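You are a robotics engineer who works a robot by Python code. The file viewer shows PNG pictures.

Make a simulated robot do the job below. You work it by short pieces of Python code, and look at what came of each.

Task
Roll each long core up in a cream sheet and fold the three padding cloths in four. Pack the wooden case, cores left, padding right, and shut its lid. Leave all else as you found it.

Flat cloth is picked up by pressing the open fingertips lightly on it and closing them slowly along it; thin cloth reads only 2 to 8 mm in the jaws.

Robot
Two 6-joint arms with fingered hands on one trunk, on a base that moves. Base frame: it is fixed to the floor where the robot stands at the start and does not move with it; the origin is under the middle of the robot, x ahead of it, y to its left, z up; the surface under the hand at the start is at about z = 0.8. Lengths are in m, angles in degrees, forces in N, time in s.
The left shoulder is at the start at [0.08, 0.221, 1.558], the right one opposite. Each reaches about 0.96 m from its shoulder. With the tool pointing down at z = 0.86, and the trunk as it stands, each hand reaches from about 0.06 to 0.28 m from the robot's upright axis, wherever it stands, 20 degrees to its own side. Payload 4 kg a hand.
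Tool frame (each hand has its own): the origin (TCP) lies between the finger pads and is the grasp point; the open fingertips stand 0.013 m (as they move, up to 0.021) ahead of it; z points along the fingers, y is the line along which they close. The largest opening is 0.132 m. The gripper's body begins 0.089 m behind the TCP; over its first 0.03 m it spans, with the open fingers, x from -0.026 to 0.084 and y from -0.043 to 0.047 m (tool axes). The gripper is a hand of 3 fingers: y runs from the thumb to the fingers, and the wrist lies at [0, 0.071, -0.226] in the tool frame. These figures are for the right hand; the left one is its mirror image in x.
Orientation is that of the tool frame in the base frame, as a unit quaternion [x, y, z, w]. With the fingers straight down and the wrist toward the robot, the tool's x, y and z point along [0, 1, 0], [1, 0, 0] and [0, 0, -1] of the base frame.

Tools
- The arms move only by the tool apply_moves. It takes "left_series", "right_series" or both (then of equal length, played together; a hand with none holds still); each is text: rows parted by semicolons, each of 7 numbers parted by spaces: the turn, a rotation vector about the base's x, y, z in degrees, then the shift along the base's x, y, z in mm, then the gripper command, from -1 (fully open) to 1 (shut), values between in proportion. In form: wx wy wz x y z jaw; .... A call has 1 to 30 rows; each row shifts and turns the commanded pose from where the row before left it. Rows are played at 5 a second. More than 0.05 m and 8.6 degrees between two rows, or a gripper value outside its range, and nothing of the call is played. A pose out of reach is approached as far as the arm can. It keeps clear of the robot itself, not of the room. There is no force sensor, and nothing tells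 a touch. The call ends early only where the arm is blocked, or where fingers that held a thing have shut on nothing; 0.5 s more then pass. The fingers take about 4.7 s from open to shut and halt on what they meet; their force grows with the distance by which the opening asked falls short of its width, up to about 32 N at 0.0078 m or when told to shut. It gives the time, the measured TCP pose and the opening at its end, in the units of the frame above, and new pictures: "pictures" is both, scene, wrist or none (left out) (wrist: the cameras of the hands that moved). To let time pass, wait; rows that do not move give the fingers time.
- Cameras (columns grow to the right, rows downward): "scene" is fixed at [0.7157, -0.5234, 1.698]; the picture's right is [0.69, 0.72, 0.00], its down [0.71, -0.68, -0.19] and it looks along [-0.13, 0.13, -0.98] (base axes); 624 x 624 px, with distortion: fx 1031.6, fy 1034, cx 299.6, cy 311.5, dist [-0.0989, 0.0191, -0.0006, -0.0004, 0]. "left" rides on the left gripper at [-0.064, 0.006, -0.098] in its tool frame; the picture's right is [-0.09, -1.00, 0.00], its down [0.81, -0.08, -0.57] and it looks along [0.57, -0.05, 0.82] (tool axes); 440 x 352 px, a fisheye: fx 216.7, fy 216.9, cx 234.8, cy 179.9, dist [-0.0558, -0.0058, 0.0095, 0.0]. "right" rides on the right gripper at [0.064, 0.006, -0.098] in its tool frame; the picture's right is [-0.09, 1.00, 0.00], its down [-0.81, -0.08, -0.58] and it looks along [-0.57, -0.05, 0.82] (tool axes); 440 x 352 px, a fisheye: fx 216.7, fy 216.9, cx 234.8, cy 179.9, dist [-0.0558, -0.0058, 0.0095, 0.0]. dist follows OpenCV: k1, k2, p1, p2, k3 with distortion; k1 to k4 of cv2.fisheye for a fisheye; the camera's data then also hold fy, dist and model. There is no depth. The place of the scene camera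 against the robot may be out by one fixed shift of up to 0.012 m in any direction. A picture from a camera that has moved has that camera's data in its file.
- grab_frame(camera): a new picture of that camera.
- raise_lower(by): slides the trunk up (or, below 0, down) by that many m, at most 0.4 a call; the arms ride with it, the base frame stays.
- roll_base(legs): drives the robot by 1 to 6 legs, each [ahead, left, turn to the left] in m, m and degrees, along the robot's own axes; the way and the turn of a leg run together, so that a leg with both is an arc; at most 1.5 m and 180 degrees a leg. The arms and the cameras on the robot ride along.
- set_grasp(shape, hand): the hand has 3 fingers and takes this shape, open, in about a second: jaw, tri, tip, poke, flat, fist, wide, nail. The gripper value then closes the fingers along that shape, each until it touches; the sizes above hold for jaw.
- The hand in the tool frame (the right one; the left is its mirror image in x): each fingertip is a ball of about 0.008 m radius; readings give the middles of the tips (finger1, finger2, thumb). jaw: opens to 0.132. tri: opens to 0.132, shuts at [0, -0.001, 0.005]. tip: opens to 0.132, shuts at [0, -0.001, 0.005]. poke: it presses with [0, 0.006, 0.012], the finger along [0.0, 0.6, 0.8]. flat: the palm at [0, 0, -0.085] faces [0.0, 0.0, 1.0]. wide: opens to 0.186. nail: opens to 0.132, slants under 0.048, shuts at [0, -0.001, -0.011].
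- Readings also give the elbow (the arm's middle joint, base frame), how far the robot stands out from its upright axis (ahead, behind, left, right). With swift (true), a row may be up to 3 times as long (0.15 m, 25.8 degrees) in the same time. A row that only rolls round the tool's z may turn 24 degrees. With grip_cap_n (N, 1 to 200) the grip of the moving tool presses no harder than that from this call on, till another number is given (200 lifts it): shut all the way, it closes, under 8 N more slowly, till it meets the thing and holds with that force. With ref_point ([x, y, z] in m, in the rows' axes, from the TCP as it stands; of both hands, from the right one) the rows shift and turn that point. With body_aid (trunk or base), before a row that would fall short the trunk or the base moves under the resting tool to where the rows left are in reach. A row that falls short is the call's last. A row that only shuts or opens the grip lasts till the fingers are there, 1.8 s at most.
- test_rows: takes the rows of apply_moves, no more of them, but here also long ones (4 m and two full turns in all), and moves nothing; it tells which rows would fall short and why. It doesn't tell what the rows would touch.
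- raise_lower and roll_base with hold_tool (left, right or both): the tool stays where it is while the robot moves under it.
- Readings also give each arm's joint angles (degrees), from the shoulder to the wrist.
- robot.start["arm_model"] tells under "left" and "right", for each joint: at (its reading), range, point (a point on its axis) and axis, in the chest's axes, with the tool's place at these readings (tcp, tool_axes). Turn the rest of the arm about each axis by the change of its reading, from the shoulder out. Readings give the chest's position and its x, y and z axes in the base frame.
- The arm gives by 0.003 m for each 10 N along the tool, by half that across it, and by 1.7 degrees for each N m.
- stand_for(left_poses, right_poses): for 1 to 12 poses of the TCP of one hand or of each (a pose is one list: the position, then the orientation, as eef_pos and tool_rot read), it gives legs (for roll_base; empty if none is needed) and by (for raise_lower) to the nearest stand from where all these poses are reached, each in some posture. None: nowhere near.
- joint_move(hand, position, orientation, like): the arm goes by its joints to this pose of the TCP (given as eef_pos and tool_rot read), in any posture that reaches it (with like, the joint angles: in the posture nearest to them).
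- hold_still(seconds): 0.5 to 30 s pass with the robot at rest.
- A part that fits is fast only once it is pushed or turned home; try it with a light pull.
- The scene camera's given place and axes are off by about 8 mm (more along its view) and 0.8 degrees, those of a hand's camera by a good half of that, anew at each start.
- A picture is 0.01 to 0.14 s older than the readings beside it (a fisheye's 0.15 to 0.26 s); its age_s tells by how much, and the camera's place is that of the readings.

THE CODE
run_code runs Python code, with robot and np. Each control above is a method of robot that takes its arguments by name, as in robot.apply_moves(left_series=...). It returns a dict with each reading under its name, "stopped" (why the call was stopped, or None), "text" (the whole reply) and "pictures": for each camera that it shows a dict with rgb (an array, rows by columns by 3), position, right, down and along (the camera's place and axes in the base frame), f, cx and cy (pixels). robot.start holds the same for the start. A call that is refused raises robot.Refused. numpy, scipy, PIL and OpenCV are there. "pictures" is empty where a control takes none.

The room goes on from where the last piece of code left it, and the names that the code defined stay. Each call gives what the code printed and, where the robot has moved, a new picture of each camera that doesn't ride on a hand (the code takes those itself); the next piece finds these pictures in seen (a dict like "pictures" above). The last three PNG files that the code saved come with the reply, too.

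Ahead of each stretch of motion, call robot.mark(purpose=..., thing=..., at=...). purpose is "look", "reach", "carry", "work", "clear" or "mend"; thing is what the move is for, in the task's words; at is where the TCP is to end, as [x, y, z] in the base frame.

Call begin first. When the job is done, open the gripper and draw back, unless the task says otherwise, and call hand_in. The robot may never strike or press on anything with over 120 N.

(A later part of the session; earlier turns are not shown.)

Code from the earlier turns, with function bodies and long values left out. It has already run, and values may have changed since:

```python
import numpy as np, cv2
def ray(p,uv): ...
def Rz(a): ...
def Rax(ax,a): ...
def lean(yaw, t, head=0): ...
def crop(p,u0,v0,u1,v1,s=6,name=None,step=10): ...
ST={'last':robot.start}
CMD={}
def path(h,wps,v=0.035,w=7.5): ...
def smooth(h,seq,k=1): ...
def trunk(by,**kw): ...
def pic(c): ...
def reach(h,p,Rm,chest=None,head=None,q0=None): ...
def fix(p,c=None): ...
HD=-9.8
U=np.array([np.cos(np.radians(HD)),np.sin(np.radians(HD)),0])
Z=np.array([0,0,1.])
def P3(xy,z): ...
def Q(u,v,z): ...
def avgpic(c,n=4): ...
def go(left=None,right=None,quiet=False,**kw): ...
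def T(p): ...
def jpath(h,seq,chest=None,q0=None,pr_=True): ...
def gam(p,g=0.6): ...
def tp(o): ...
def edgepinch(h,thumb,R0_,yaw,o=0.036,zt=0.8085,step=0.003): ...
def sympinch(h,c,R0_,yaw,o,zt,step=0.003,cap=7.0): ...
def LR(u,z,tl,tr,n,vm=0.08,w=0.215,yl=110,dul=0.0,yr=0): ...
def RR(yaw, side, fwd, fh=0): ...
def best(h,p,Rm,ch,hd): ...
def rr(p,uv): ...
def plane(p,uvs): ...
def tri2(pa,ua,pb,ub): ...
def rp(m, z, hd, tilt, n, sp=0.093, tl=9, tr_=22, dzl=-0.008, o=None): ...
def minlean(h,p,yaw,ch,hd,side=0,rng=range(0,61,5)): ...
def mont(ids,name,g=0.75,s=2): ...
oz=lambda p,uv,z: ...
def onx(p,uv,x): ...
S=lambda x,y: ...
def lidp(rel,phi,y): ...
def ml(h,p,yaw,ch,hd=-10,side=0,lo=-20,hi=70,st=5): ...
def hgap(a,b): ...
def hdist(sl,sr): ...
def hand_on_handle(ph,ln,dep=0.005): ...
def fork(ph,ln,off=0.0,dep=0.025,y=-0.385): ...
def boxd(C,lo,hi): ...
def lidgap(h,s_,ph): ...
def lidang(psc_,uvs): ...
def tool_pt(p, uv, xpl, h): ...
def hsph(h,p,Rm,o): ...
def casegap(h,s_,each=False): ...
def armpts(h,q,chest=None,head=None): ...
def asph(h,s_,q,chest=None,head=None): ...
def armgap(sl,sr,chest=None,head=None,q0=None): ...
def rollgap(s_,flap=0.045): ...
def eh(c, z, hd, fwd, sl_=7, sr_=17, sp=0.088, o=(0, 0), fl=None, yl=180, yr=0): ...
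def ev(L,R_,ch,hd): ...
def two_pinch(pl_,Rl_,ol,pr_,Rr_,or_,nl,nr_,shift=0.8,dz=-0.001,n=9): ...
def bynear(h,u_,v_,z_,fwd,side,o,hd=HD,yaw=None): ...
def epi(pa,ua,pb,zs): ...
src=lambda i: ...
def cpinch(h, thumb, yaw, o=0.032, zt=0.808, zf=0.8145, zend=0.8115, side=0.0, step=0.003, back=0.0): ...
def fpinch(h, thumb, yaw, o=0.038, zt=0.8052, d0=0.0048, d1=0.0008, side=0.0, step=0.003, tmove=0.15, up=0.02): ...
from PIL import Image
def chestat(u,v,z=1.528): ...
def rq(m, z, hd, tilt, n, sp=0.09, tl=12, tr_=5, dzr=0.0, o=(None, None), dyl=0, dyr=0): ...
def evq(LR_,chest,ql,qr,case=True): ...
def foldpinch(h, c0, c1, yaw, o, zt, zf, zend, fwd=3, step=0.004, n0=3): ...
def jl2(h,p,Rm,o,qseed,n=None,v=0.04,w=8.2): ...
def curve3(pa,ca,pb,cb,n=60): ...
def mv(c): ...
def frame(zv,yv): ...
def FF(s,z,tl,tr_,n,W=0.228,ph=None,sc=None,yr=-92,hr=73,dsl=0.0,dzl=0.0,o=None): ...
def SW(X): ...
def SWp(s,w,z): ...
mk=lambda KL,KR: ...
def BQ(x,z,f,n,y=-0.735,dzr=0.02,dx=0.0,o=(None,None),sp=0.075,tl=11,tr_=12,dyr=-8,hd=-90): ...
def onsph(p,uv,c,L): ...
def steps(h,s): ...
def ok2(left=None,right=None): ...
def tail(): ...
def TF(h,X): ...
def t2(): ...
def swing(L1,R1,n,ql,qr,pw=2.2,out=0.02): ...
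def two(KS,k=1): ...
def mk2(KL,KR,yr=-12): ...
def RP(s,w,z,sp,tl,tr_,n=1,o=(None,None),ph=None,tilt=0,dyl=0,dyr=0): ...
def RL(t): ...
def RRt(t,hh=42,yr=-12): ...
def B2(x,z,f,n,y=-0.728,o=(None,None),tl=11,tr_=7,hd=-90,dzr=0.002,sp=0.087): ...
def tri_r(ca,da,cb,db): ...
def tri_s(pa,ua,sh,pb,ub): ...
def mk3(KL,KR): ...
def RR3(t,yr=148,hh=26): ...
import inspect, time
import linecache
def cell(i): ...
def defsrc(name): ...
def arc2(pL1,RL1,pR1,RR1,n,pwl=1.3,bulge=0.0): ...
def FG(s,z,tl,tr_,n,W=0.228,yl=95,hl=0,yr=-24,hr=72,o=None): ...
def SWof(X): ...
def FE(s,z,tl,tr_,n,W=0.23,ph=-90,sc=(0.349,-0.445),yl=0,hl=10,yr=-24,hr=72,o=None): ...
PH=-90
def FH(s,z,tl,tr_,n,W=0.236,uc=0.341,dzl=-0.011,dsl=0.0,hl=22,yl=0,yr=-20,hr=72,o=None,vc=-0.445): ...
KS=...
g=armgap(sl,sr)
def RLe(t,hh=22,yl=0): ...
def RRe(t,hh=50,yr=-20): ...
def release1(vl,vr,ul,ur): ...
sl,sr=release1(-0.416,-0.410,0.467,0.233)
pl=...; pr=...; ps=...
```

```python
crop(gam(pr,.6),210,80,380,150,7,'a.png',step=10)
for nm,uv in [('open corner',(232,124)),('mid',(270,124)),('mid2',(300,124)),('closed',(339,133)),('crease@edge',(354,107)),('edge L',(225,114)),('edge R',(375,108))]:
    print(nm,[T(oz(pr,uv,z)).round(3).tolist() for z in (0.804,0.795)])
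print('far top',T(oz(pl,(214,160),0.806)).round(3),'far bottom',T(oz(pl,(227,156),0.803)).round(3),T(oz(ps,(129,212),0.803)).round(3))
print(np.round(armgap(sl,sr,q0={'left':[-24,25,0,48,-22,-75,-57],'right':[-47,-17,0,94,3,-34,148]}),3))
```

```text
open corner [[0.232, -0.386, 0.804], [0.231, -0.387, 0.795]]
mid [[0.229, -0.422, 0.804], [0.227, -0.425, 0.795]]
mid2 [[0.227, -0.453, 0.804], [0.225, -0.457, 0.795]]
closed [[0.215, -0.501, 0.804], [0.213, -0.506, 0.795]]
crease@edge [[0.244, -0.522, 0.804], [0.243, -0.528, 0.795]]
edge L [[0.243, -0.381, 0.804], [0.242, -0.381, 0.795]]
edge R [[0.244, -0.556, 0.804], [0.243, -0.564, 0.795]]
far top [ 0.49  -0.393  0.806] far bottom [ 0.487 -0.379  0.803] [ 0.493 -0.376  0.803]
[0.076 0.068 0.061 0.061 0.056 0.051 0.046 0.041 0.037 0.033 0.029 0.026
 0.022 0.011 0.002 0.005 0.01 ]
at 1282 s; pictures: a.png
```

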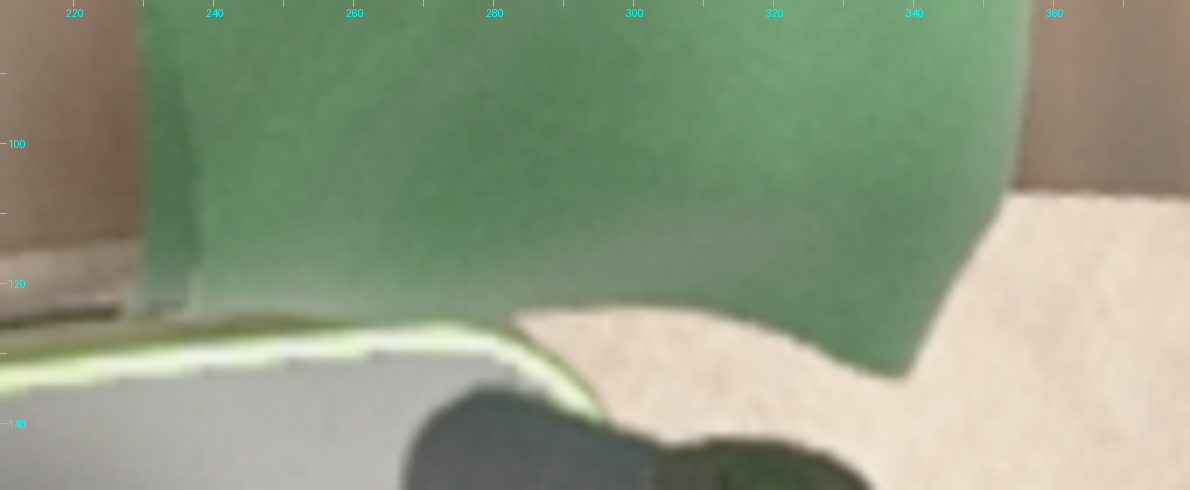

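```python
def rq2(m,z,hd,tilt,n,sp=0.09,tl=12,tr_=14,o=(None,None),dyl=0,dyr=0,dtl=0,dtr=0):
    d=Rz(hd)@np.array([1,0,0.]); c=P3(m,z)
    return (c-sp/2*d,Rax(d,tilt+dtl)@lean(hd-90+dyl,tl,hd),o[0],n),(c+sp/2*d,Rax(d,tilt+dtr)@lean(hd+90+dyr,tr_,hd+180),o[1],n)
ch0=chestat(-0.115,-0.44); ch1=chestat(0.23,-0.42)
def ev(K,ch,ql,qr,o=0.02):
    a=(K[0][0],K[0][1],o); b=(K[1][0],K[1][1],o)
    q1,e1=reach('left',a[0],a[1],chest=ch,head=HD,q0=ql); q2,e2=reach('right',b[0],b[1],chest=ch,head=HD,q0=qr)
    g=armgap([a],[b],chest=ch,head=HD,q0={'left':q1,'right':q2})[0]
    print(np.round(q1).astype(int).tolist(),'%.3f'%e1,np.round(q2).astype(int).tolist(),'%.3f'%e2,'gap',g,'case %.3f %.3f'%(casegap('left',a),casegap('right',b)))
for tl,tr_ in [(12,14),(12,20),(16,20)]:
    print('--',tl,tr_)
    ev(rq2(Q(0.225,-0.453,0)[:2],0.80,HD-90,60,1,tl=tl,tr_=tr_),ch0,[-75,-10,0,51,-111,-79,-32],[0,-20,0,60,0,-80,0],0.05)
    ev(rq2(Q(0.35,-0.46,0)[:2],1.09,HD-90,28,1,tl=tl,tr_=tr_),ch0,[-37,-11,0,130,-31,-58,-141],[0,-20,0,120,0,-80,0])
    for x,z,f in [(0.63,1.07,28),(0.755,0.93,20),(0.72,0.90,18),(0.665,0.836,10)]:
        ev(rq2((x,-0.73),z,-90,f,1,tl=tl,tr_=tr_),ch1,[-37,10,0,80,-31,-58,-141],[0,0,0,100,0,-80,0])
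print('-- old'); 
ev(rq(Q(0.225,-0.453,0)[:2],0.80,HD-90,60,1,sp=0.09,tl=11,tr_=9),ch0,[-75,-10,0,51,-111,-79,-32],[-68,-17,0,56,-117,-76,-29],0.05)
for x,z,f in [(0.63,1.07,28),(0.755,0.93,20),(0.72,0.90,18),(0.665,0.836,10)]: ev(B2(x,z,f,1,y=-0.73),ch1,[-37,10,0,80,-31,-58,-141],[-15,0,0,100,-15,-57,-158])
```

```text
-- 12 14
[-76, -8, 0, 43, -115, -86, -26] 0.000 [-45, -25, 0, 85, -8, -39, 39] 0.000 gap 0.021 case -0.042 -0.043
[-34, -15, 0, 128, -30, -50, -139] 0.000 [-15, 3, 0, 123, 19, -115, 20] 0.126 gap 0.021 case 0.266 0.268
[-54, 9, 0, 98, -56, -65, -111] 0.000 [11, 10, 0, 111, 8, -115, -24] 0.144 gap 0.021 case 0.168 0.170
[-39, 24, 0, 57, -55, -41, -99] 0.000 [5, 33, 0, 50, 5, -106, -22] 0.000 gap 0.021 case 0.016 0.016
[-41, 22, 0, 56, -56, -42, -95] 0.000 [6, 29, 0, 52, 5, -106, -22] 0.000 gap 0.021 case 0.026 0.034
[-44, 23, 0, 47, -54, -40, -89] 0.000 [7, 30, 0, 39, 2, -101, -23] 0.000 gap 0.021 case 0.008 0.010
-- 12 20
[-76, -8, 0, 43, -115, -86, -26] 0.000 [-37, -26, 0, 85, 3, -36, 19] 0.000 gap 0.034 case -0.042 -0.043
[-34, -15, 0, 128, -30, -50, -139] 0.000 [-12, 2, 0, 122, 24, -115, 16] 0.116 gap 0.034 case 0.266 0.268
[-54, 9, 0, 98, -56, -65, -111] 0.000 [14, 12, 0, 108, 13, -115, -27] 0.151 gap 0.034 case 0.168 0.170
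[-39, 24, 0, 57, -55, -41, -99] 0.000 [7, 36, 0, 44, 9, -105, -27] 0.000 gap 0.034 case 0.016 0.015
[-41, 22, 0, 56, -56, -42, -95] 0.000 [8, 31, 0, 47, 8, -105, -28] 0.000 gap 0.034 case 0.026 0.033
[-44, 23, 0, 47, -54, -40, -89] 0.000 [9, 34, 0, 30, 5, -99, -28] 0.000 gap 0.034 case 0.008 0.010
-- 16 20
[-73, -10, 0, 44, -120, -83, -21] 0.000 [-37, -26, 0, 85, 3, -36, 19] 0.000 gap 0.042 case -0.043 -0.043
[-31, -17, 0, 128, -24, -46, -141] 0.000 [-12, 2, 0, 122, 24, -115, 16] 0.116 gap 0.042 case 0.265 0.268
[-53, 7, 0, 100, -54, -62, -110] 0.000 [14, 12, 0, 108, 13, -115, -27] 0.151 gap 0.042 case 0.167 0.170
[-38, 22, 0, 59, -53, -37, -99] 0.000 [7, 36, 0, 44, 9, -105, -27] 0.000 gap 0.042 case 0.016 0.015
[-40, 20, 0, 58, -55, -38, -94] 0.000 [8, 31, 0, 47, 8, -105, -28] 0.000 gap 0.042 case 0.026 0.033
[-43, 20, 0, 50, -53, -37, -89] 0.000 [9, 34, 0, 30, 5, -99, -28] 0.000 gap 0.042 case 0.004 0.010
-- old
[-77, -8, 0, 43, -113, -86, -27] 0.000 [-76, -11, 0, 45, -113, -86, -27] 0.000 gap 0.049 case -0.042 -0.042
[-54, 10, 0, 97, -56, -66, -111] 0.000 [14, -10, 0, 123, 34, -53, -172] 0.187 gap 0.039 case 0.168 0.170
[-39, 25, 0, 56, -56, -42, -99] 0.000 [7, 10, 0, 80, 32, -36, -172] 0.201 gap 0.039 case 0.016 0.017
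[-42, 23, 0, 55, -57, -43, -95] 0.000 [8, 6, 0, 81, 33, -36, -172] 0.216 gap 0.039 case 0.028 0.036
[-44, 23, 0, 45, -54, -41, -89] 0.000 [9, 4, 0, 75, 32, -37, -172] 0.224 gap 0.039 case 0.008 0.011
at 1282 s; pictures: none, as the robot has not moved
```

```python
def tgap(h,s_):
    C,r_=hsph(h,*s_); Ct=np.array([T(c) for c in C]); return float((boxd(Ct,np.array([0.243,-0.74,0.76]),np.array([1.0,0.30,0.801]))-r_).min())
def PK(u,v,z,tilt,n,o=(None,None),sp=0.09,tl=12,tr_=14,**k): return rq2(Q(u,v,0)[:2],z,HD-90,tilt,n,sp=sp,tl=tl,tr_=tr_,o=o,**k)
Lp,Rp=PK(0.172,-0.453,0.792,66,1,o=(0.055,0.055))
L2,R2=PK(0.185,-0.453,0.865,42,1,sp=0.13)
sr=smooth('right',path('right',[(Q(0.20,-0.50,0.90),lean(HD-55,18,HD+10),0.04,6),(R2[0],R2[1],0.05,8),(R2[0]*0.5+Rp[0]*0.5-0.012*U,None,None,3),(Rp[0],Rp[1],0.055,7)]),1)
sl=smooth('left',path('left',[(Q(0.39,-0.34,0.905),lean(HD-125,16,HD-55),0.04,5),(Q(0.29,-0.36,0.90),lean(HD-152,28,HD-30),0.045,6),(L2[0],L2[1],0.05,6),(Lp[0],Lp[1],0.055,7)]),1)
g=armgap(sl,sr); print(g); print(min(tgap('left',s) for s in sl),min(tgap('right',s) for s in sr)); _=jpath('left',sl[::4]+sl[-1:]); _=jpath('right',sr[::4]+sr[-1:])
print(ok2(sl,sr))
```

```text
[0.028 0.05  0.071 0.085 0.093 0.089 0.081 0.074 0.071 0.071 0.074 0.073
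 0.075 0.08  0.069 0.059 0.053 0.047 0.042 0.038 0.033 0.029 0.026 0.021]
0.04831677785573684 0.04547050642811252
[ 0.428 -0.345  0.897] [-20, 11, 0, 79, -31, -85, -82] 0.000
[ 0.388 -0.341  0.904] [-21, -1, 0, 93, -32, -72, -94] 0.000
[ 0.323 -0.353  0.902] [-30, -17, 0, 103, -44, -55, -89] 0.000
[ 0.255 -0.369  0.888] [-48, -28, 0, 102, -73, -49, -67] 0.000
[ 0.189 -0.388  0.864] [-79, -29, 0, 90, -94, -68, -52] 0.000
[ 0.178 -0.399  0.823] [-93, -17, 0, 62, -98, -90, -38] 0.000
[ 0.172 -0.408  0.792] [-98, 9, 0, 7, -95, -105, -11] 0.005
[ 0.219 -0.4    0.896] [-43, -13, 0, 104, 23, -63, 118] 0.000
[ 0.204 -0.48   0.899] [-27, -22, 0, 111, 34, -78, 79] 0.000
[ 0.194 -0.507  0.887] [-27, -27, 0, 112, 26, -81, 51] 0.000
[ 0.187 -0.516  0.869] [-32, -32, 0, 110, 12, -73, 27] 0.000
[ 0.168 -0.508  0.83 ] [-40, -32, 0, 102, 9, -63, 27] 0.000
[ 0.17  -0.502  0.808] [-56, -31, 0, 92, -9, -44, 51] 0.000
[ 0.172 -0.498  0.792] [-70, -28, 0, 81, -32, -38, 81] 0.000
24 rows: left hand would fall short: row 24 (row 24: the arm is stretched; short by 0.004 m and 1.0 degrees; the last pose is in reach with the trunk moved by -0.1 m; with body_aid the robot looks for a place from which the rows are in reach)
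left fingertips at the last pose, as now bent (base frame): [[0.099, -0.42, 0.767], [0.09, -0.443, 0.769], [0.113, -0.434, 0.815]]
right fingertips at the last pose, as now bent (base frame): [[0.097, -0.508, 0.814], [0.099, -0.532, 0.811], [0.076, -0.517, 0.766]]
False
at 1282 s; pictures: scene
```

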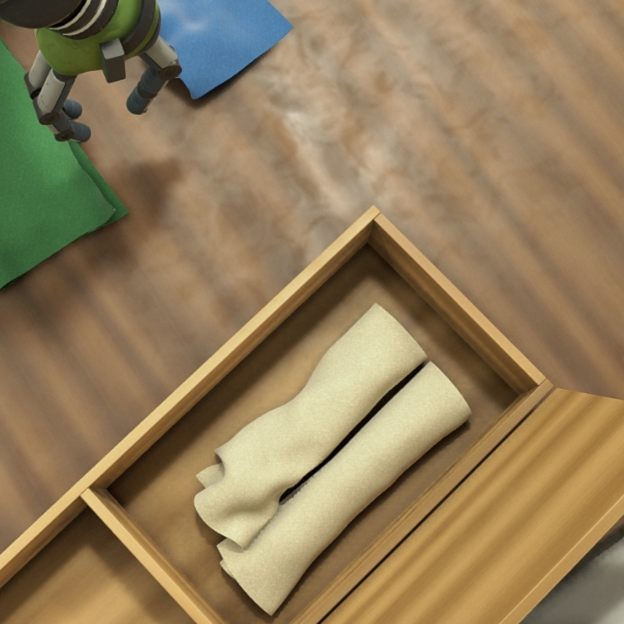

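```python
Lp,Rp=PK(0.18,-0.453,0.857,64,1,o=(0.055,0.055))
L2,R2=PK(0.20,-0.453,0.878,44,1,sp=0.13)
sr=smooth('right',path('right',[(Q(0.205,-0.50,0.90),lean(HD-55,18,HD+10),0.04,6),(R2[0],R2[1],0.05,10),(Rp[0],Rp[1],0.055,6)]),1)
sl=smooth('left',path('left',[(Q(0.39,-0.34,0.905),lean(HD-125,16,HD-55),0.04,5),(Q(0.30,-0.36,0.90),lean(HD-152,28,HD-30),0.045,6),(L2[0],L2[1],0.05,6),(Lp[0],Lp[1],0.055,5)]),1)
g=armgap(sl,sr); print(g.min(),min(tgap('left',s) for s in sl),min(tgap('right',s) for s in sr))
robot.mark(purpose='reach',thing='overhanging end of the green padding cloth',at=(Rp[0]-0.065*Z).tolist())
if ok2(sl,sr) and g.min()>0.012:
    r=go(sl,sr)
    if not r['bad']:
        trunk(-0.065)
        pl=avgpic('left',3); pr=avgpic('right',3)
        Image.fromarray(np.hstack([gam(pl)['rgb'],gam(pr)['rgb']])).resize((1760,704),Image.LANCZOS).save('b.png')
```

```text
0.021 0.058837250004374626 0.0694453028127748
22 rows: every row is in reach
left fingertips at the last pose, as now bent (base frame): [[0.106, -0.422, 0.832], [0.097, -0.444, 0.834], [0.122, -0.436, 0.879]]
right fingertips at the last pose, as now bent (base frame): [[0.106, -0.51, 0.879], [0.107, -0.533, 0.876], [0.083, -0.518, 0.831]]
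t 1287.4 stopped None base [-0.1879, -0.4141, -10.1] chest z 1.5282
left [ 0.1073 -0.4327  0.8576] err mm [-0.6 -0.   0.6] ang 0.3 open 0.0541 q [-97, -17, 0, 62, -102, -98, -40]
right [ 0.09   -0.5207  0.8573] err mm [-2.6  0.7  0.3] ang 0.3 open 0.0538 q [-67, -34, 0, 99, -23, -47, 68]
t 1288.7 stopped None base [-0.1879, -0.4142, -10.1] chest z 1.463
left [ 0.1071 -0.4322  0.7934] err mm [0. 0. 0.] ang 0.0 open 0.0541 q [-97, -17, 0, 62, -102, -98, -41]
right [ 0.0895 -0.5204  0.7927] err mm [0. 0. 0.] ang 0.0 open 0.0538 q [-67, -34, 0, 99, -23, -47, 68]
at 1289 s; pictures: scene, b.png
```

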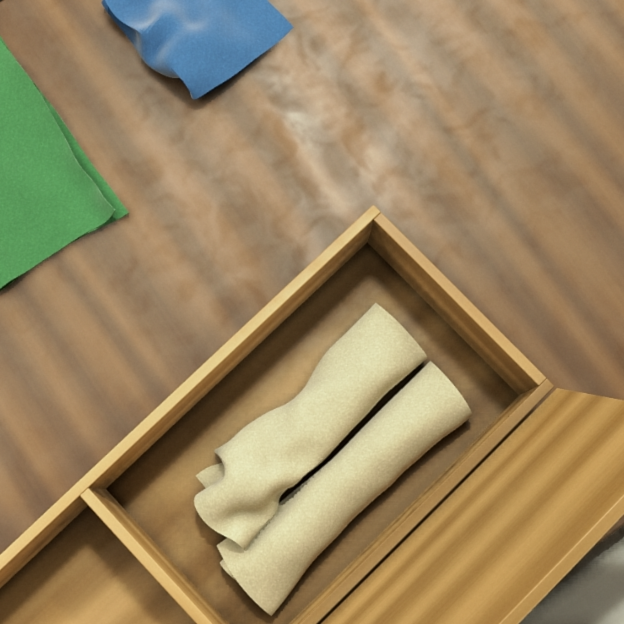

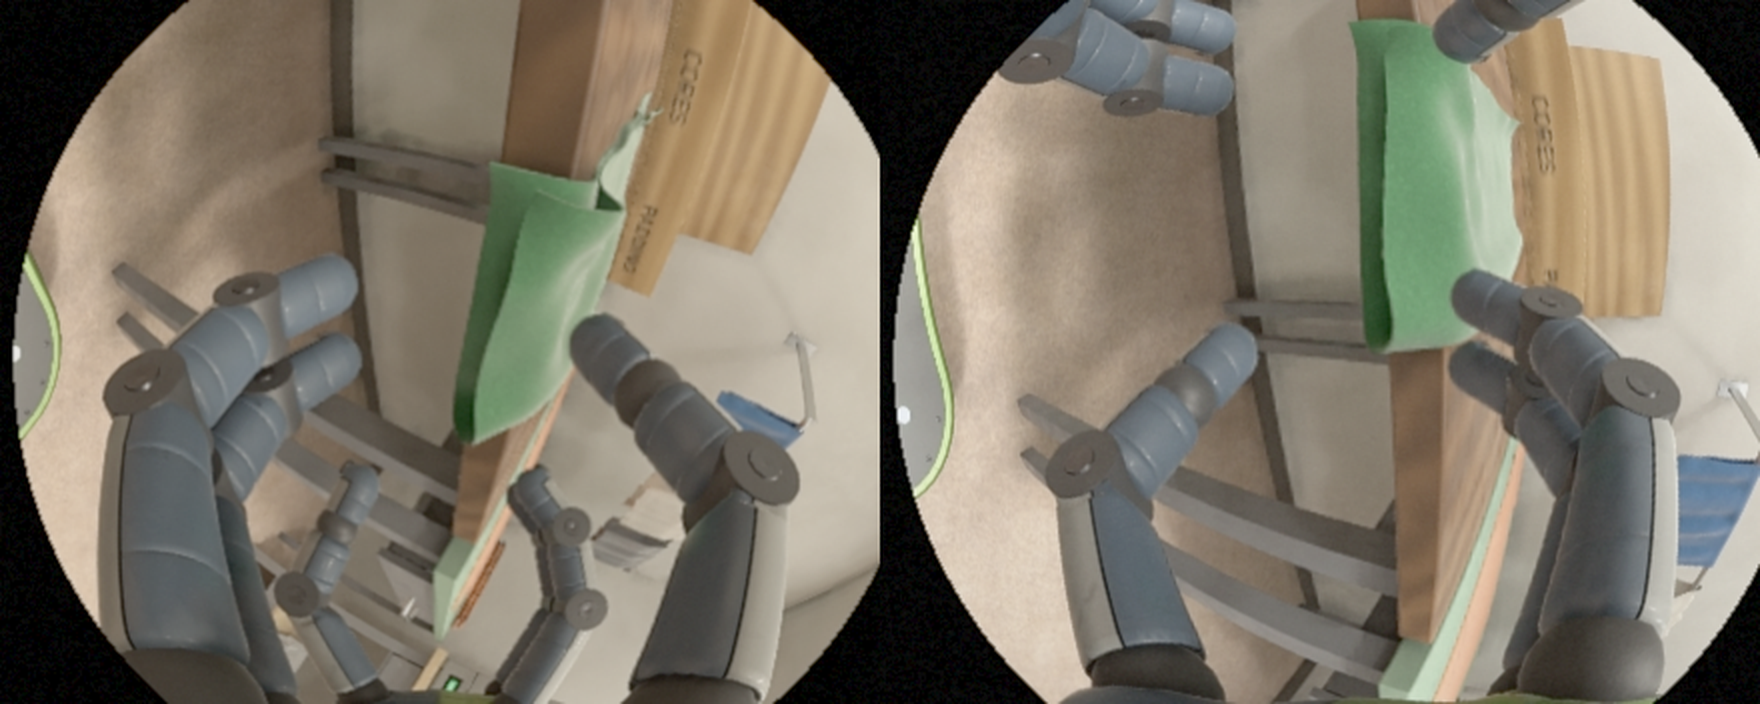

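```python
crop(gam(pl,.6),215,40,340,235,5,'a.png',step=10); crop(gam(pr,.6),220,0,330,190,5,'c.png',step=10)
for nm,ul,ur in [('low corner',(245,81),(235.5,11)),('up corner',(264.5,96),(253,24)),('closed',(234,221),(251,175.5)),('closed low',(227,208),(243,165))]:
    X,e=tri2(pl,ul,pr,ur); print(nm,T(X).round(3),round(e,4))
def ou(p,uv,u):
    c=np.asarray(fix(p)['position']); d=ray(p,uv)[0]; t=(u-T(c)[0])/(d@U); return c+t*d
for p,uv in [(pl,(286,82)),(pl,(300,10)),(pl,(252,75)),(pl,(259,10)),(pr,(281,185)),(pr,(255.5,185)),(pr,(278,280)),(pr,(258,280))]: print(uv,T(ou(p,uv,0.243)).round(3))
```

```text
low corner [ 0.234 -0.38   0.773] 0.0041
up corner [ 0.245 -0.392  0.783] 0.0018
closed [ 0.216 -0.513  0.784] 0.0007
closed low [ 0.224 -0.508  0.773] 0.0018
(286, 82) [ 0.243 -0.376  0.796]
(300, 10) [ 0.243 -0.324  0.796]
(252, 75) [ 0.243 -0.378  0.772]
(259, 10) [ 0.243 -0.33   0.771]
(281, 185) [ 0.243 -0.53   0.798]
(255.5, 185) [ 0.243 -0.532  0.775]
(278, 280) [ 0.243 -0.646  0.798]
(258, 280) [ 0.243 -0.654  0.773]
at 1289 s; pictures: a.png, c.png
```

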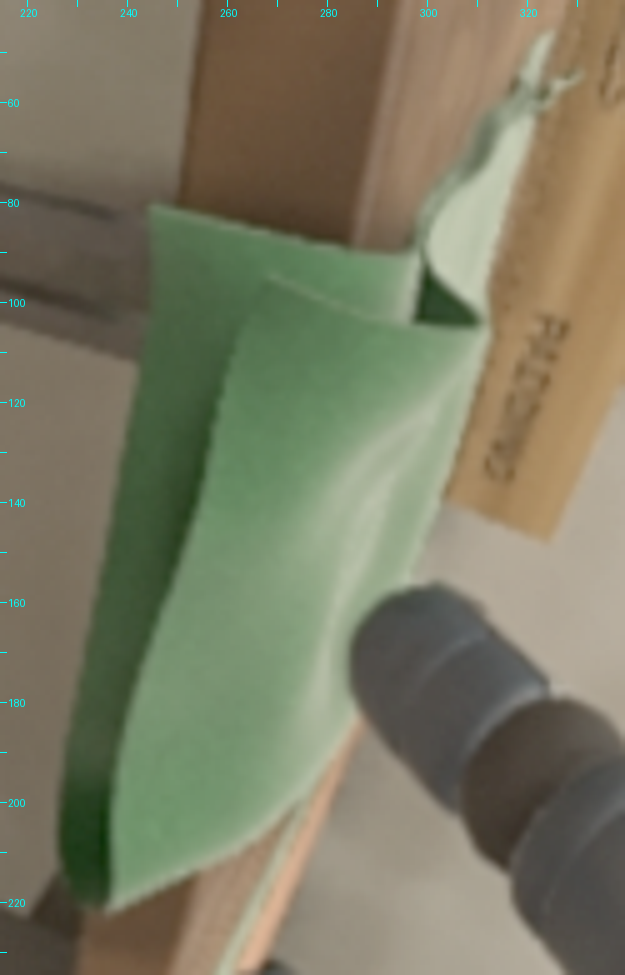

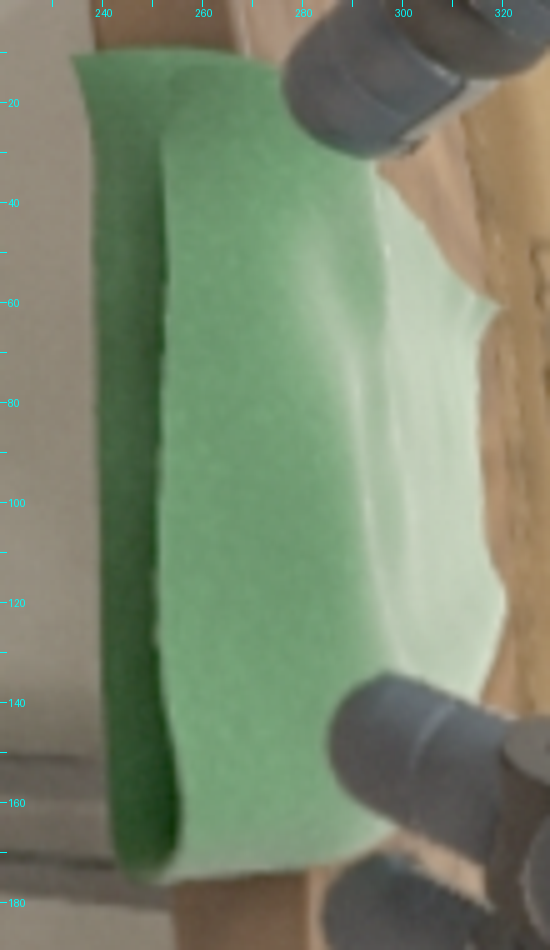

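```python
def SCP(ul,ur,z,tilt,o,n,vl=-0.410,vr=-0.497,tl=12,tr_=14,zr=None):
    # lower fingertip centres at (ul,vl,z),(ur,vr,z)
    L,R=PK(0.2,-0.45,0.8,tilt,n,tl=tl,tr_=tr_); h=o/2+0.008
    pL=Q(ul,vl,z)-L[1]@np.array([0,h,0.005]); pR=Q(ur,vr,z if zr is None else zr)-R[1]@np.array([0,-h,0.004])
    return (pL,L[1],o,n),(pR,R[1],o,n)
KS=[SCP(0.205,0.20,0.755,74,0.055,4),SCP(0.237,0.235,0.757,78,0.055,4),SCP(0.237,0.234,0.765,78,0.053,2),SCP(0.230,0.226,0.772,78,0.05,2),SCP(0.223,0.221,0.783,76,0.046,2),SCP(0.221,0.221,0.794,74,0.04,2),SCP(0.230,0.231,0.795,72,0.036,3)]
sl=path('left',[k[0] for k in KS]); sr=path('right',[k[1] for k in KS])
def tgap(h,s_):
    C,r_=hsph(h,*s_); Ct=np.array([T(c) for c in C]); return float((boxd(Ct,np.array([0.243,-0.74,0.775]),np.array([1.0,0.30,0.801]))-r_).min())
g=armgap(sl,sr); print(g.min(),[round(tgap('left',s),3) for s in sl],[round(tgap('right',s),3) for s in sr]); _=jpath('left',sl[3::4]); _=jpath('right',sr[3::4])
print(ok2(sl,sr)); print(ST['last']['left_fingertips'],ST['last']['right_fingertips'])
```

```text
0.02 [0.036, 0.031, 0.026, 0.021, 0.018, 0.017, 0.014, 0.011, 0.007, 0.003, 0.002, 0.003, 0.006, 0.01, 0.011, 0.012, 0.009, 0.006, 0.003] [0.035, 0.03, 0.025, 0.021, 0.017, 0.015, 0.016, 0.012, 0.009, 0.006, 0.006, 0.009, 0.011, 0.013, 0.013, 0.013, 0.01, 0.007, 0.003]
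[ 0.21  -0.409  0.79 ] [-84, -8, 0, 43, -117, -101, -30] 0.000
[ 0.24  -0.409  0.793] [-73, -2, 0, 31, -127, -102, -23] 0.000
[ 0.232 -0.409  0.805] [-75, -7, 0, 41, -126, -100, -28] 0.000
[ 0.224 -0.409  0.822] [-79, -14, 0, 57, -122, -94, -36] 0.000
[ 0.206 -0.498  0.79 ] [-63, -31, 0, 91, -37, -40, 75] 0.000
[ 0.239 -0.498  0.793] [-53, -28, 0, 87, -41, -33, 70] 0.000
[ 0.229 -0.498  0.805] [-57, -30, 0, 91, -41, -37, 72] 0.000
[ 0.225 -0.498  0.822] [-55, -32, 0, 98, -31, -40, 62] 0.000
19 rows: every row is in reach
left fingertips at the last pose, as now bent (base frame): [[0.159, -0.432, 0.784], [0.151, -0.455, 0.786], [0.175, -0.447, 0.854]]
right fingertips at the last pose, as now bent (base frame): [[0.164, -0.52, 0.853], [0.165, -0.544, 0.852], [0.142, -0.528, 0.785]]
True
[[-0.0118, 0.0358, 0.0058], [0.0121, 0.0366, 0.0056], [-0.0002, -0.0355, 0.004]] [[0.0118, 0.035, 0.0059], [-0.0125, 0.0348, 0.0045], [-0.0002, -0.0358, 0.0046]]
at 1289 s; pictures: scene
```

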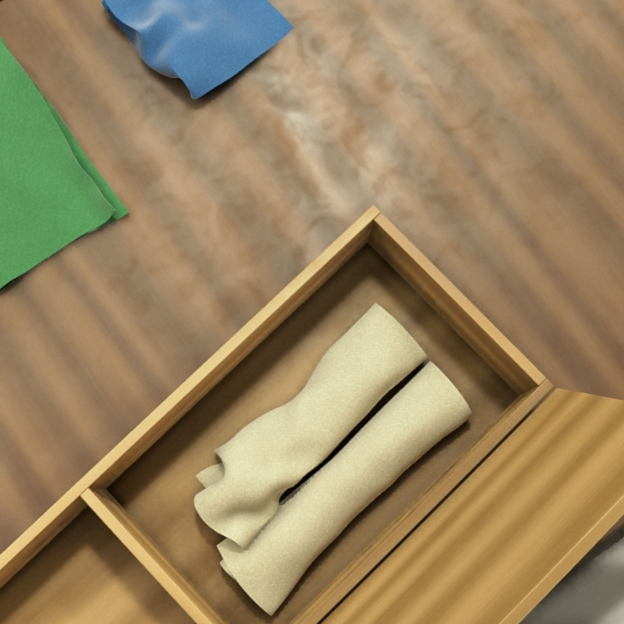

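```python
r=go(sl[:8],sr[:8]); robot.hold_still(seconds=0.5)
pl=avgpic('left',3); pr=avgpic('right',3)
Image.fromarray(np.hstack([gam(pl)['rgb'],gam(pr)['rgb']])).resize((1760,704),Image.LANCZOS).save('b.png')
```

```text
t 1291.7 stopped None base [-0.1879, -0.4141, -10.1] chest z 1.4632
left [ 0.1668 -0.4441  0.7921] err mm [ 0.3 -0.3 -0.6] ang 0.1 open 0.0541 q [-74, -3, 0, 31, -126, -103, -23]
right [ 0.1518 -0.5306  0.7922] err mm [ 1.5  0.7 -0.3] ang 0.3 open 0.0538 q [-55, -28, 0, 88, -42, -34, 72]
at 1292 s; pictures: scene, b.png
```

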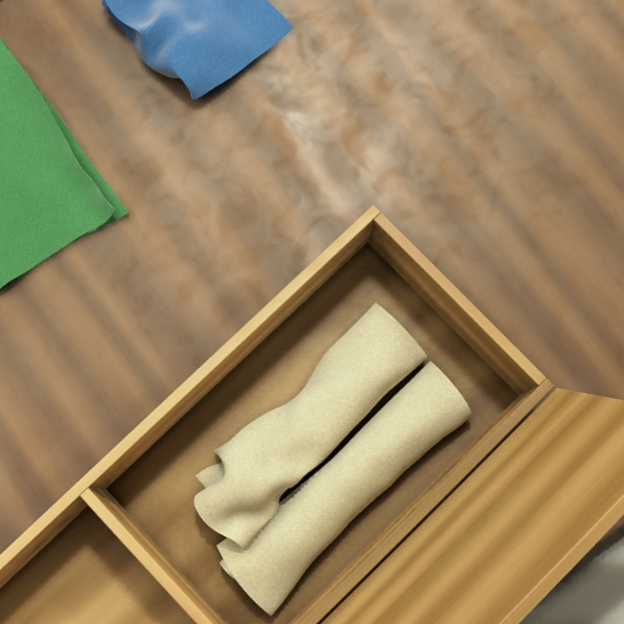

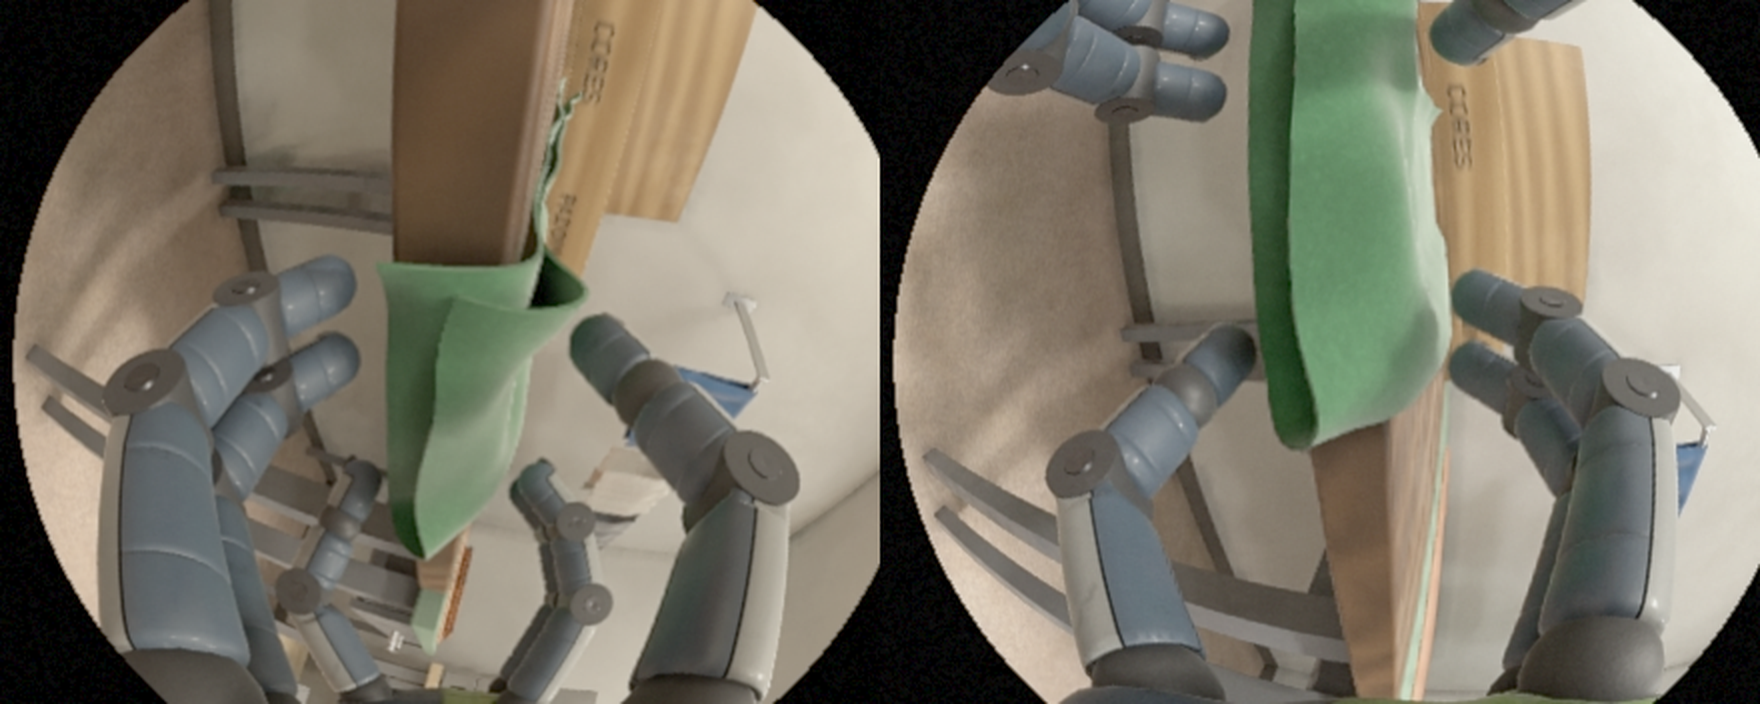

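```python
r=go(sl[8:],sr[8:]); robot.hold_still(seconds=0.5)
pl=avgpic('left',3); pr=avgpic('right',3)
Image.fromarray(np.hstack([gam(pl)['rgb'],gam(pr)['rgb']])).resize((1760,704),Image.LANCZOS).save('b.png')
```

```text
t 1294.8 stopped None base [-0.1879, -0.4142, -10.1] chest z 1.4632
left [ 0.1607 -0.4428  0.8207] err mm [ 0.3 -0.1 -0.5] ang 0.3 open 0.0354 q [-77, -15, 0, 60, -122, -91, -36]
right [ 0.1484 -0.5303  0.8208] err mm [ 1.2  0.5 -0.1] ang 0.3 open 0.0367 q [-52, -32, 0, 99, -26, -41, 55]
at 1295 s; pictures: scene, b.png
```

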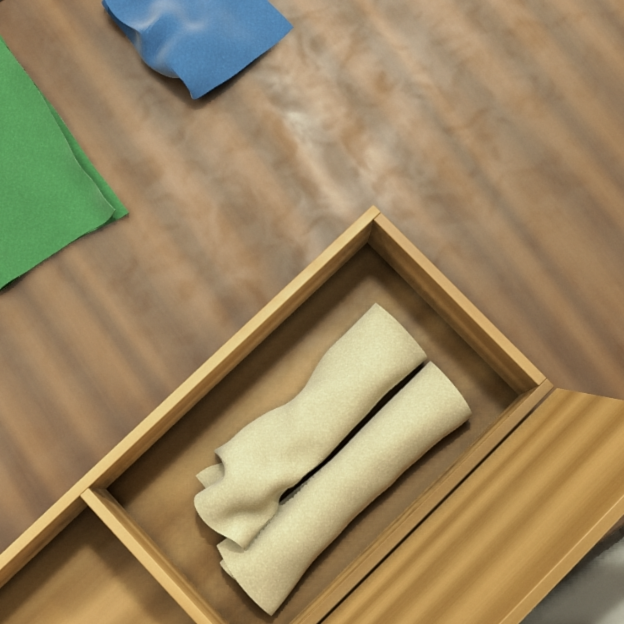

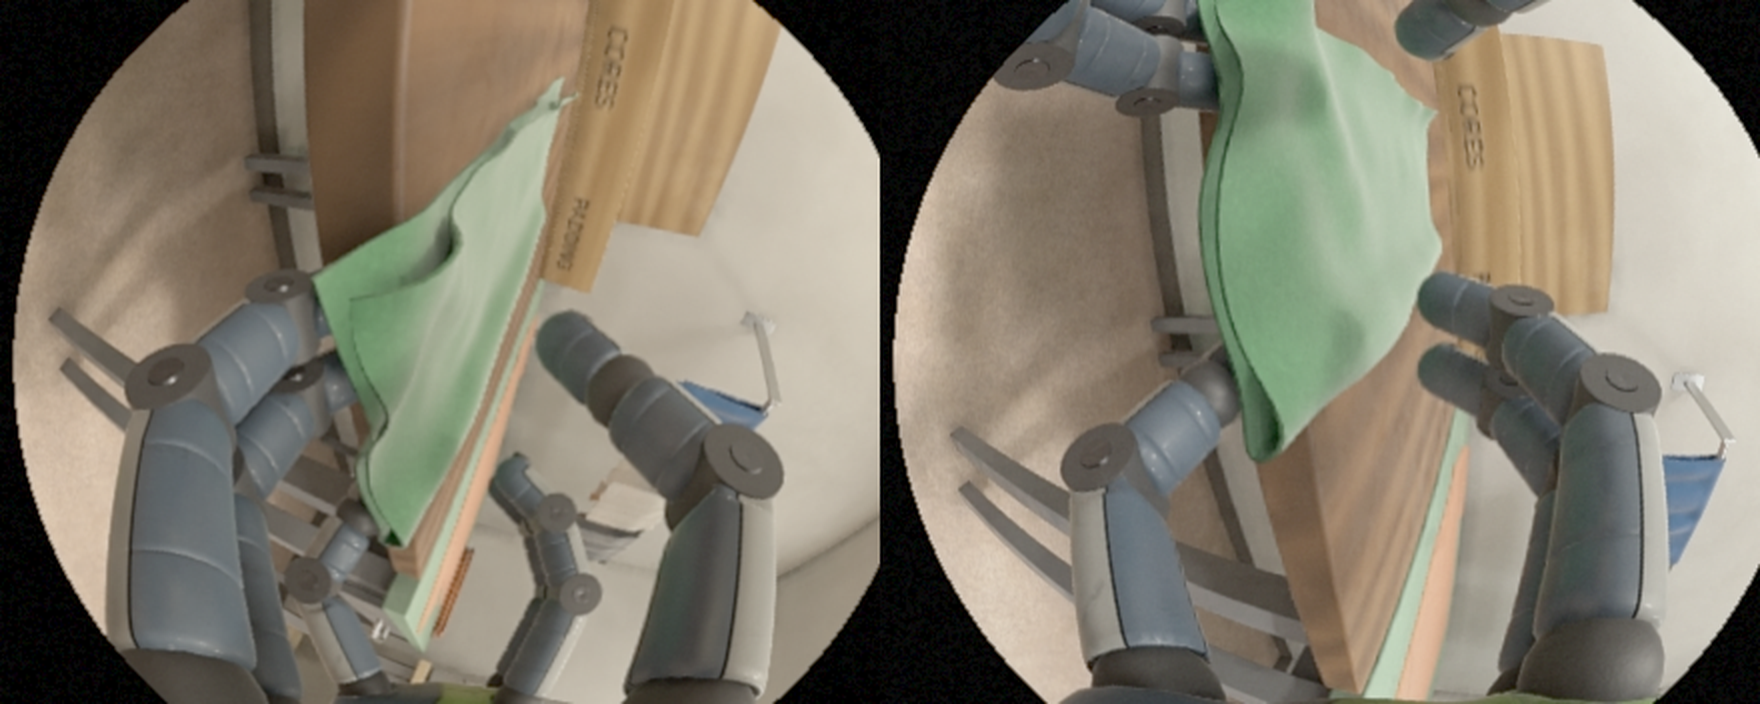

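```python
KS=[SCP(0.230,0.231,0.798,72,0.004,7),SCP(0.230,0.231,0.800,72,0.0,2),SCP(0.230,0.231,0.800,72,0.0,2)]
sl=path('left',[k[0] for k in KS]); sr=path('right',[k[1] for k in KS])
print(min(tgap('left',s) for s in sl),min(tgap('right',s) for s in sr))
if ok2(sl,sr):
    r=go(sl,sr); robot.hold_still(seconds=0.5)
    pl=avgpic('left',3); pr=avgpic('right',3)
    Image.fromarray(np.hstack([gam(pl)['rgb'],gam(pr)['rgb']])).resize((1760,704),Image.LANCZOS).save('b.png')
```

```text
0.0026271707796059265 0.0033089566725730615
11 rows: every row is in reach
left fingertips at the last pose, as now bent (base frame): [[0.157, -0.432, 0.781], [0.147, -0.454, 0.783], [0.167, -0.445, 0.833]]
right fingertips at the last pose, as now bent (base frame): [[0.155, -0.518, 0.832], [0.157, -0.542, 0.831], [0.139, -0.528, 0.781]]
t 1298.9 stopped None base [-0.1879, -0.4142, -10.1] chest z 1.4632
left [ 0.1547 -0.4425  0.8083] err mm [-0.2 -0.7 -0.8] ang 0.4 open 0.0 q [-79, -13, 0, 55, -120, -94, -34]
right [ 0.143  -0.5288  0.8084] err mm [ 1.3  1.  -0.4] ang 0.3 open 0.0066 q [-54, -31, 0, 96, -28, -40, 59]
at 1299 s; pictures: scene, b.png
```

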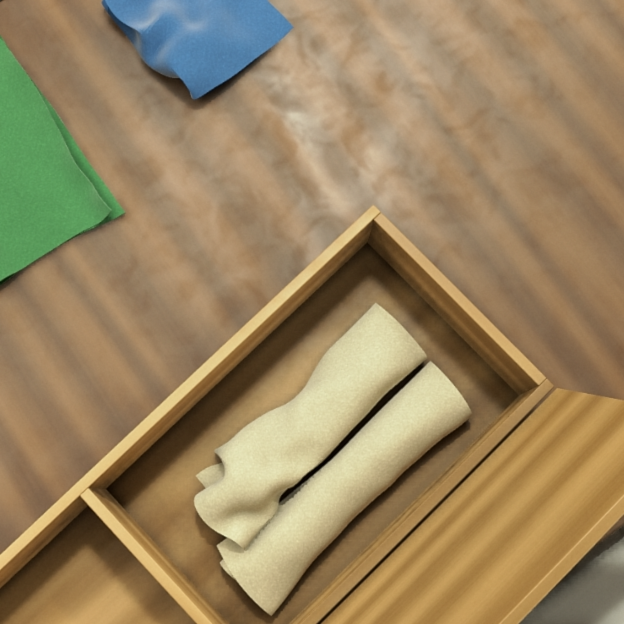

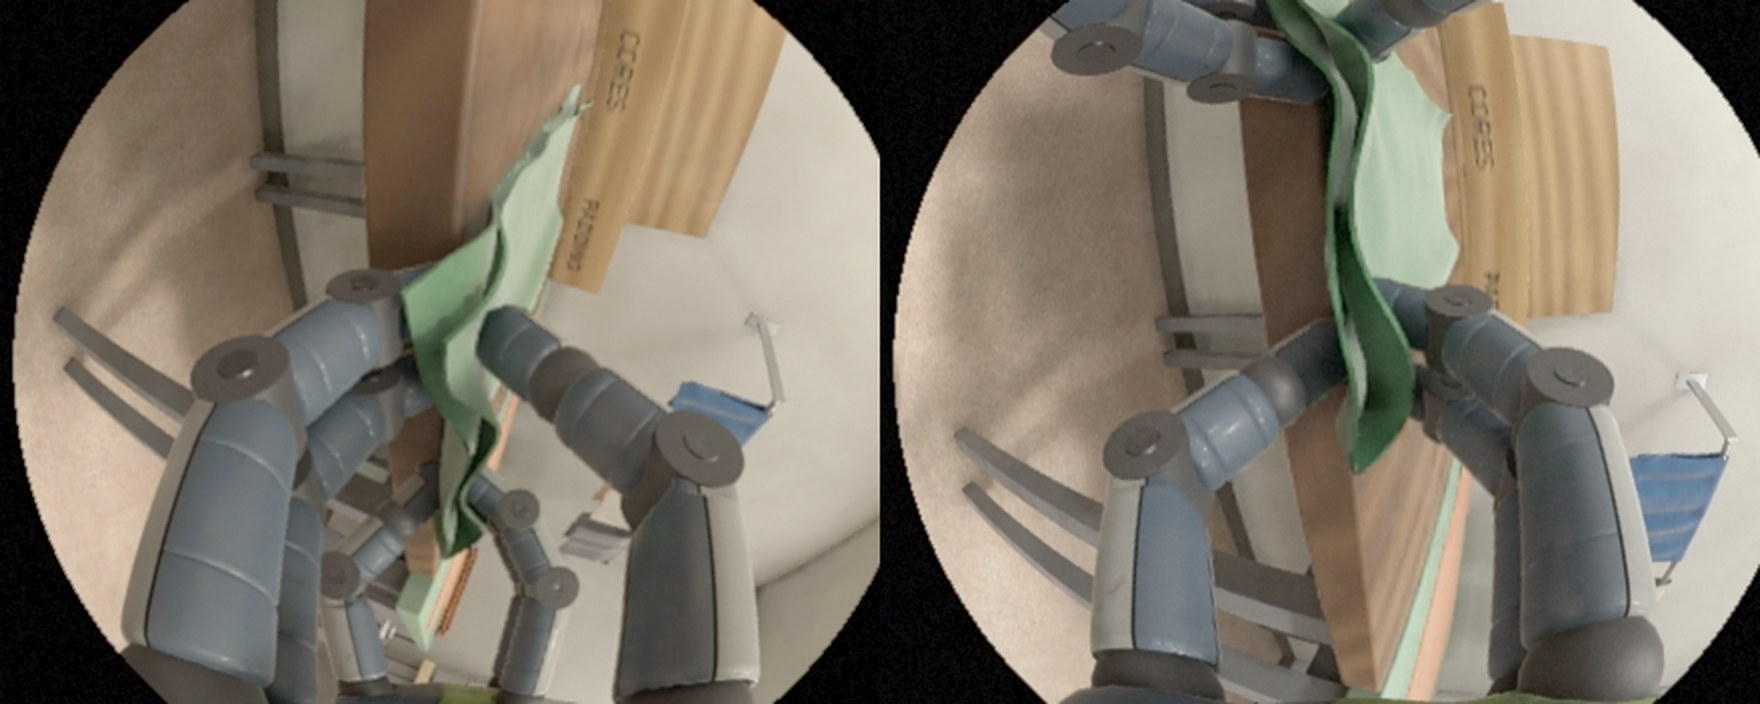

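```python
print(ST['last']['left_fingertips'],ST['last']['right_fingertips'],np.linalg.norm(CMD['left'][0]-CMD['right'][0]))
def B3(x,z,f,n,y=-0.73,o=(None,None),sp=0.089,dtl=0,dtr=0,hd=-90,tl=12,tr_=14): return rq2((x,y),z,hd,f,n,sp=sp,tl=tl,tr_=tr_,o=o,dtl=dtl,dtr=dtr)
for bv in (-0.42,-0.44):
  ch1=chestat(0.23,bv); print(bv)
  for x,z,f in [(0.615,1.145,58),(0.61,1.06,50),(0.66,1.03,42),(0.72,0.975,32),(0.757,0.93,24),(0.745,0.895,20),(0.71,0.868,16),(0.675,0.834,12),(0.66,0.834,6),(0.67,0.92,20)]:
    print(x,z,f,end=' '); ev(B3(x,z,f,1),ch1,[-37,10,0,80,-31,-58,-141],[0,0,0,100,0,-80,0],0.003 if x!=0.66 else 0.035)
```

```text
[[-0.0126, 0.0056, 0.0047], [0.012, 0.0069, 0.0056], [0.0001, -0.0107, 0.0035]] [[0.012, 0.0082, 0.0044], [-0.0114, 0.0092, 0.0046], [-0.0001, -0.007, 0.0028]] 0.08902937344723348
-0.42
0.615 1.145 58 [-63, 5, 0, 99, -92, -62, -95] 0.000 [19, -4, 0, 130, 19, -114, -29] 0.000 gap 0.02 case 0.217 0.215
0.61 1.06 50 [-62, 4, 0, 90, -88, -63, -87] 0.000 [17, -6, 0, 119, 15, -110, -31] 0.000 gap 0.02 case 0.160 0.161
0.66 1.03 42 [-54, 8, 0, 85, -78, -56, -91] 0.000 [12, 4, 0, 106, 11, -113, -27] 0.000 gap 0.02 case 0.123 0.128
0.72 0.975 32 [-45, 16, 0, 72, -69, -47, -92] 0.000 [8, 17, 0, 81, 8, -110, -24] 0.000 gap 0.02 case 0.070 0.068
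0.757 0.93 24 [-40, 23, 0, 56, -63, -40, -93] 0.000 [5, 30, 0, 55, 6, -104, -22] 0.000 gap 0.02 case 0.022 0.021
0.745 0.895 20 [-40, 25, 0, 49, -63, -38, -89] 0.000 [5, 33, 0, 44, 5, -100, -22] 0.000 gap 0.02 case 0.017 0.016
0.71 0.868 16 [-42, 24, 0, 48, -59, -39, -89] 0.000 [6, 31, 0, 43, 4, -101, -23] 0.000 gap 0.02 case 0.017 0.029
0.675 0.834 12 [-44, 24, 0, 44, -58, -39, -85] 0.000 [6, 30, 0, 37, 3, -99, -23] 0.000 gap 0.02 case 0.007 0.009
0.66 0.834 6 [-43, 23, 0, 46, -47, -41, -95] 0.000 [6, 34, 0, 30, 1, -101, -22] 0.000 gap 0.02 case 0.005 0.004
0.67 0.92 20 [-47, 15, 0, 69, -56, -49, -96] 0.000 [8, 17, 0, 73, 5, -114, -24] 0.000 gap 0.02 case 0.037 0.048
-0.44
0.615 1.145 58 [-62, 2, 0, 102, -92, -61, -95] 0.000 [15, -5, 0, 131, 18, -113, -26] 0.000 gap 0.02 case 0.217 0.215
0.61 1.06 50 [-61, 2, 0, 93, -88, -62, -88] 0.000 [13, -7, 0, 120, 14, -109, -28] 0.000 gap 0.02 case 0.160 0.161
0.66 1.03 42 [-53, 6, 0, 88, -78, -54, -92] 0.000 [9, 4, 0, 106, 11, -112, -24] 0.000 gap 0.02 case 0.123 0.128
0.72 0.975 32 [-43, 13, 0, 75, -67, -46, -94] 0.000 [5, 17, 0, 82, 9, -110, -21] 0.000 gap 0.02 case 0.070 0.068
0.757 0.93 24 [-38, 21, 0, 60, -61, -39, -96] 0.000 [3, 30, 0, 56, 7, -104, -20] 0.000 gap 0.02 case 0.022 0.021
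0.745 0.895 20 [-38, 23, 0, 53, -60, -38, -93] 0.000 [3, 33, 0, 45, 6, -100, -20] 0.000 gap 0.02 case 0.017 0.016
0.71 0.868 16 [-40, 21, 0, 53, -57, -39, -92] 0.000 [4, 30, 0, 44, 5, -101, -21] 0.000 gap 0.02 case 0.017 0.029
0.675 0.834 12 [-42, 21, 0, 49, -56, -38, -89] 0.000 [4, 30, 0, 38, 4, -99, -21] 0.000 gap 0.02 case 0.007 0.009
0.66 0.834 6 [-41, 20, 0, 51, -45, -41, -98] 0.000 [4, 33, 0, 31, 3, -101, -20] 0.000 gap 0.02 case 0.005 0.004
0.67 0.92 20 [-45, 12, 0, 72, -55, -48, -98] 0.000 [5, 17, 0, 74, 6, -114, -21] 0.000 gap 0.02 case 0.037 0.048
at 1299 s; pictures: none, as the robot has not moved
```

```python
vm=-0.4535
def CK(u,v,z,f,n,hd=HD-90): return rq2(Q(u,v,0)[:2],z,hd,f,n,sp=0.089,tl=12,tr_=14)
KS=[CK(0.226,vm,0.835,70,2),CK(0.25,vm,0.895,66,3),CK(0.305,vm,0.975,62,4),CK(0.375,vm-0.01,1.045,60,4),CK(0.40,vm-0.06,1.08,60,4,hd=HD-87),CK(0.385,-0.66,1.082,60,6,hd=-90)]
sl,sr=two(KS); g=armgap(sl,sr); print(g.min(),min(tgap('left',s) for s in sl),min(tgap('right',s) for s in sr),[round(float(np.linalg.norm(a[0]-b[0])),3) for a,b in zip(sl,sr)][::3]); _=jpath('right',sr[2::4]); _=jpath('left',sl[2::4])
robot.mark(purpose='carry',thing='green padding cloth',at=B3(0.615,1.145,58,1)[1][0].tolist())
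if ok2(sl,sr) and g.min()>0.012:
    r=go(sl,sr)
    if not r['bad']:
        trunk(0.065); robot.hold_still(seconds=0.5)
        pl=avgpic('left',2); pr=avgpic('right',2)
        Image.fromarray(np.hstack([gam(pl)['rgb'],gam(pr)['rgb']])).resize((1760,704),Image.LANCZOS).save('b.png')
```

```text
0.015 0.008129445274095825 0.009346866958885758 [0.089, 0.089, 0.089, 0.089, 0.089, 0.089, 0.089, 0.089]
[ 0.234 -0.498  0.855] [-48, -34, 0, 108, -16, -48, 44] 0.000
[ 0.277 -0.498  0.935] [-34, -31, 0, 122, -4, -67, 24] 0.000
[ 0.34  -0.503  1.01 ] [-24, -20, 0, 129, 2, -87, 13] 0.000
[ 0.389 -0.533  1.062] [-13, -10, 0, 131, 7, -100, 3] 0.000
[ 0.399 -0.607  1.081] [4, -8, 0, 132, 14, -107, -14] 0.000
[ 0.393 -0.704  1.082] [24, -4, 0, 128, 21, -113, -34] 0.000
[ 0.234 -0.409  0.855] [-75, -21, 0, 76, -120, -82, -43] 0.000
[ 0.277 -0.409  0.935] [-60, -28, 0, 99, -120, -59, -52] 0.000
[ 0.34  -0.414  1.01 ] [-45, -25, 0, 113, -112, -38, -65] 0.000
[ 0.386 -0.444  1.062] [-44, -17, 0, 116, -95, -35, -86] 0.000
[ 0.391 -0.518  1.081] [-54, -6, 0, 109, -92, -49, -93] 0.000
[ 0.377 -0.616  1.082] [-65, 9, 0, 93, -96, -64, -92] 0.000
23 rows: every row is in reach
left fingertips at the last pose, as now bent (base frame): [[0.271, -0.661, 1.072], [0.267, -0.685, 1.074], [0.276, -0.673, 1.089]]
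right fingertips at the last pose, as now bent (base frame): [[0.274, -0.747, 1.088], [0.279, -0.771, 1.085], [0.267, -0.76, 1.074]]
t 1304.8 stopped None base [-0.1879, -0.4141, -10.2] chest z 1.4633
left [ 0.2674 -0.6726  1.081 ] err mm [ 0.4 -1.2 -1. ] ang 0.2 open 0.0 q [-65, 8, 0, 94, -96, -64, -92]
right [ 0.2692 -0.76    1.0811] err mm [ 2.2  0.4 -0.9] ang 0.2 open 0.0066 q [24, -4, 0, 130, 21, -114, -34]
t 1306.5 stopped None base [-0.1879, -0.4141, -10.1] chest z 1.5285
left [ 0.2676 -0.6725  1.1451] err mm [0. 0. 0.] ang 0.0 open 0.0 q [-65, 8, 0, 94, -96, -64, -92]
right [ 0.269  -0.7603  1.1451] err mm [0. 0. 0.] ang 0.0 open 0.0066 q [23, -4, 0, 130, 21, -114, -34]
at 1307 s; pictures: scene, b.png
```

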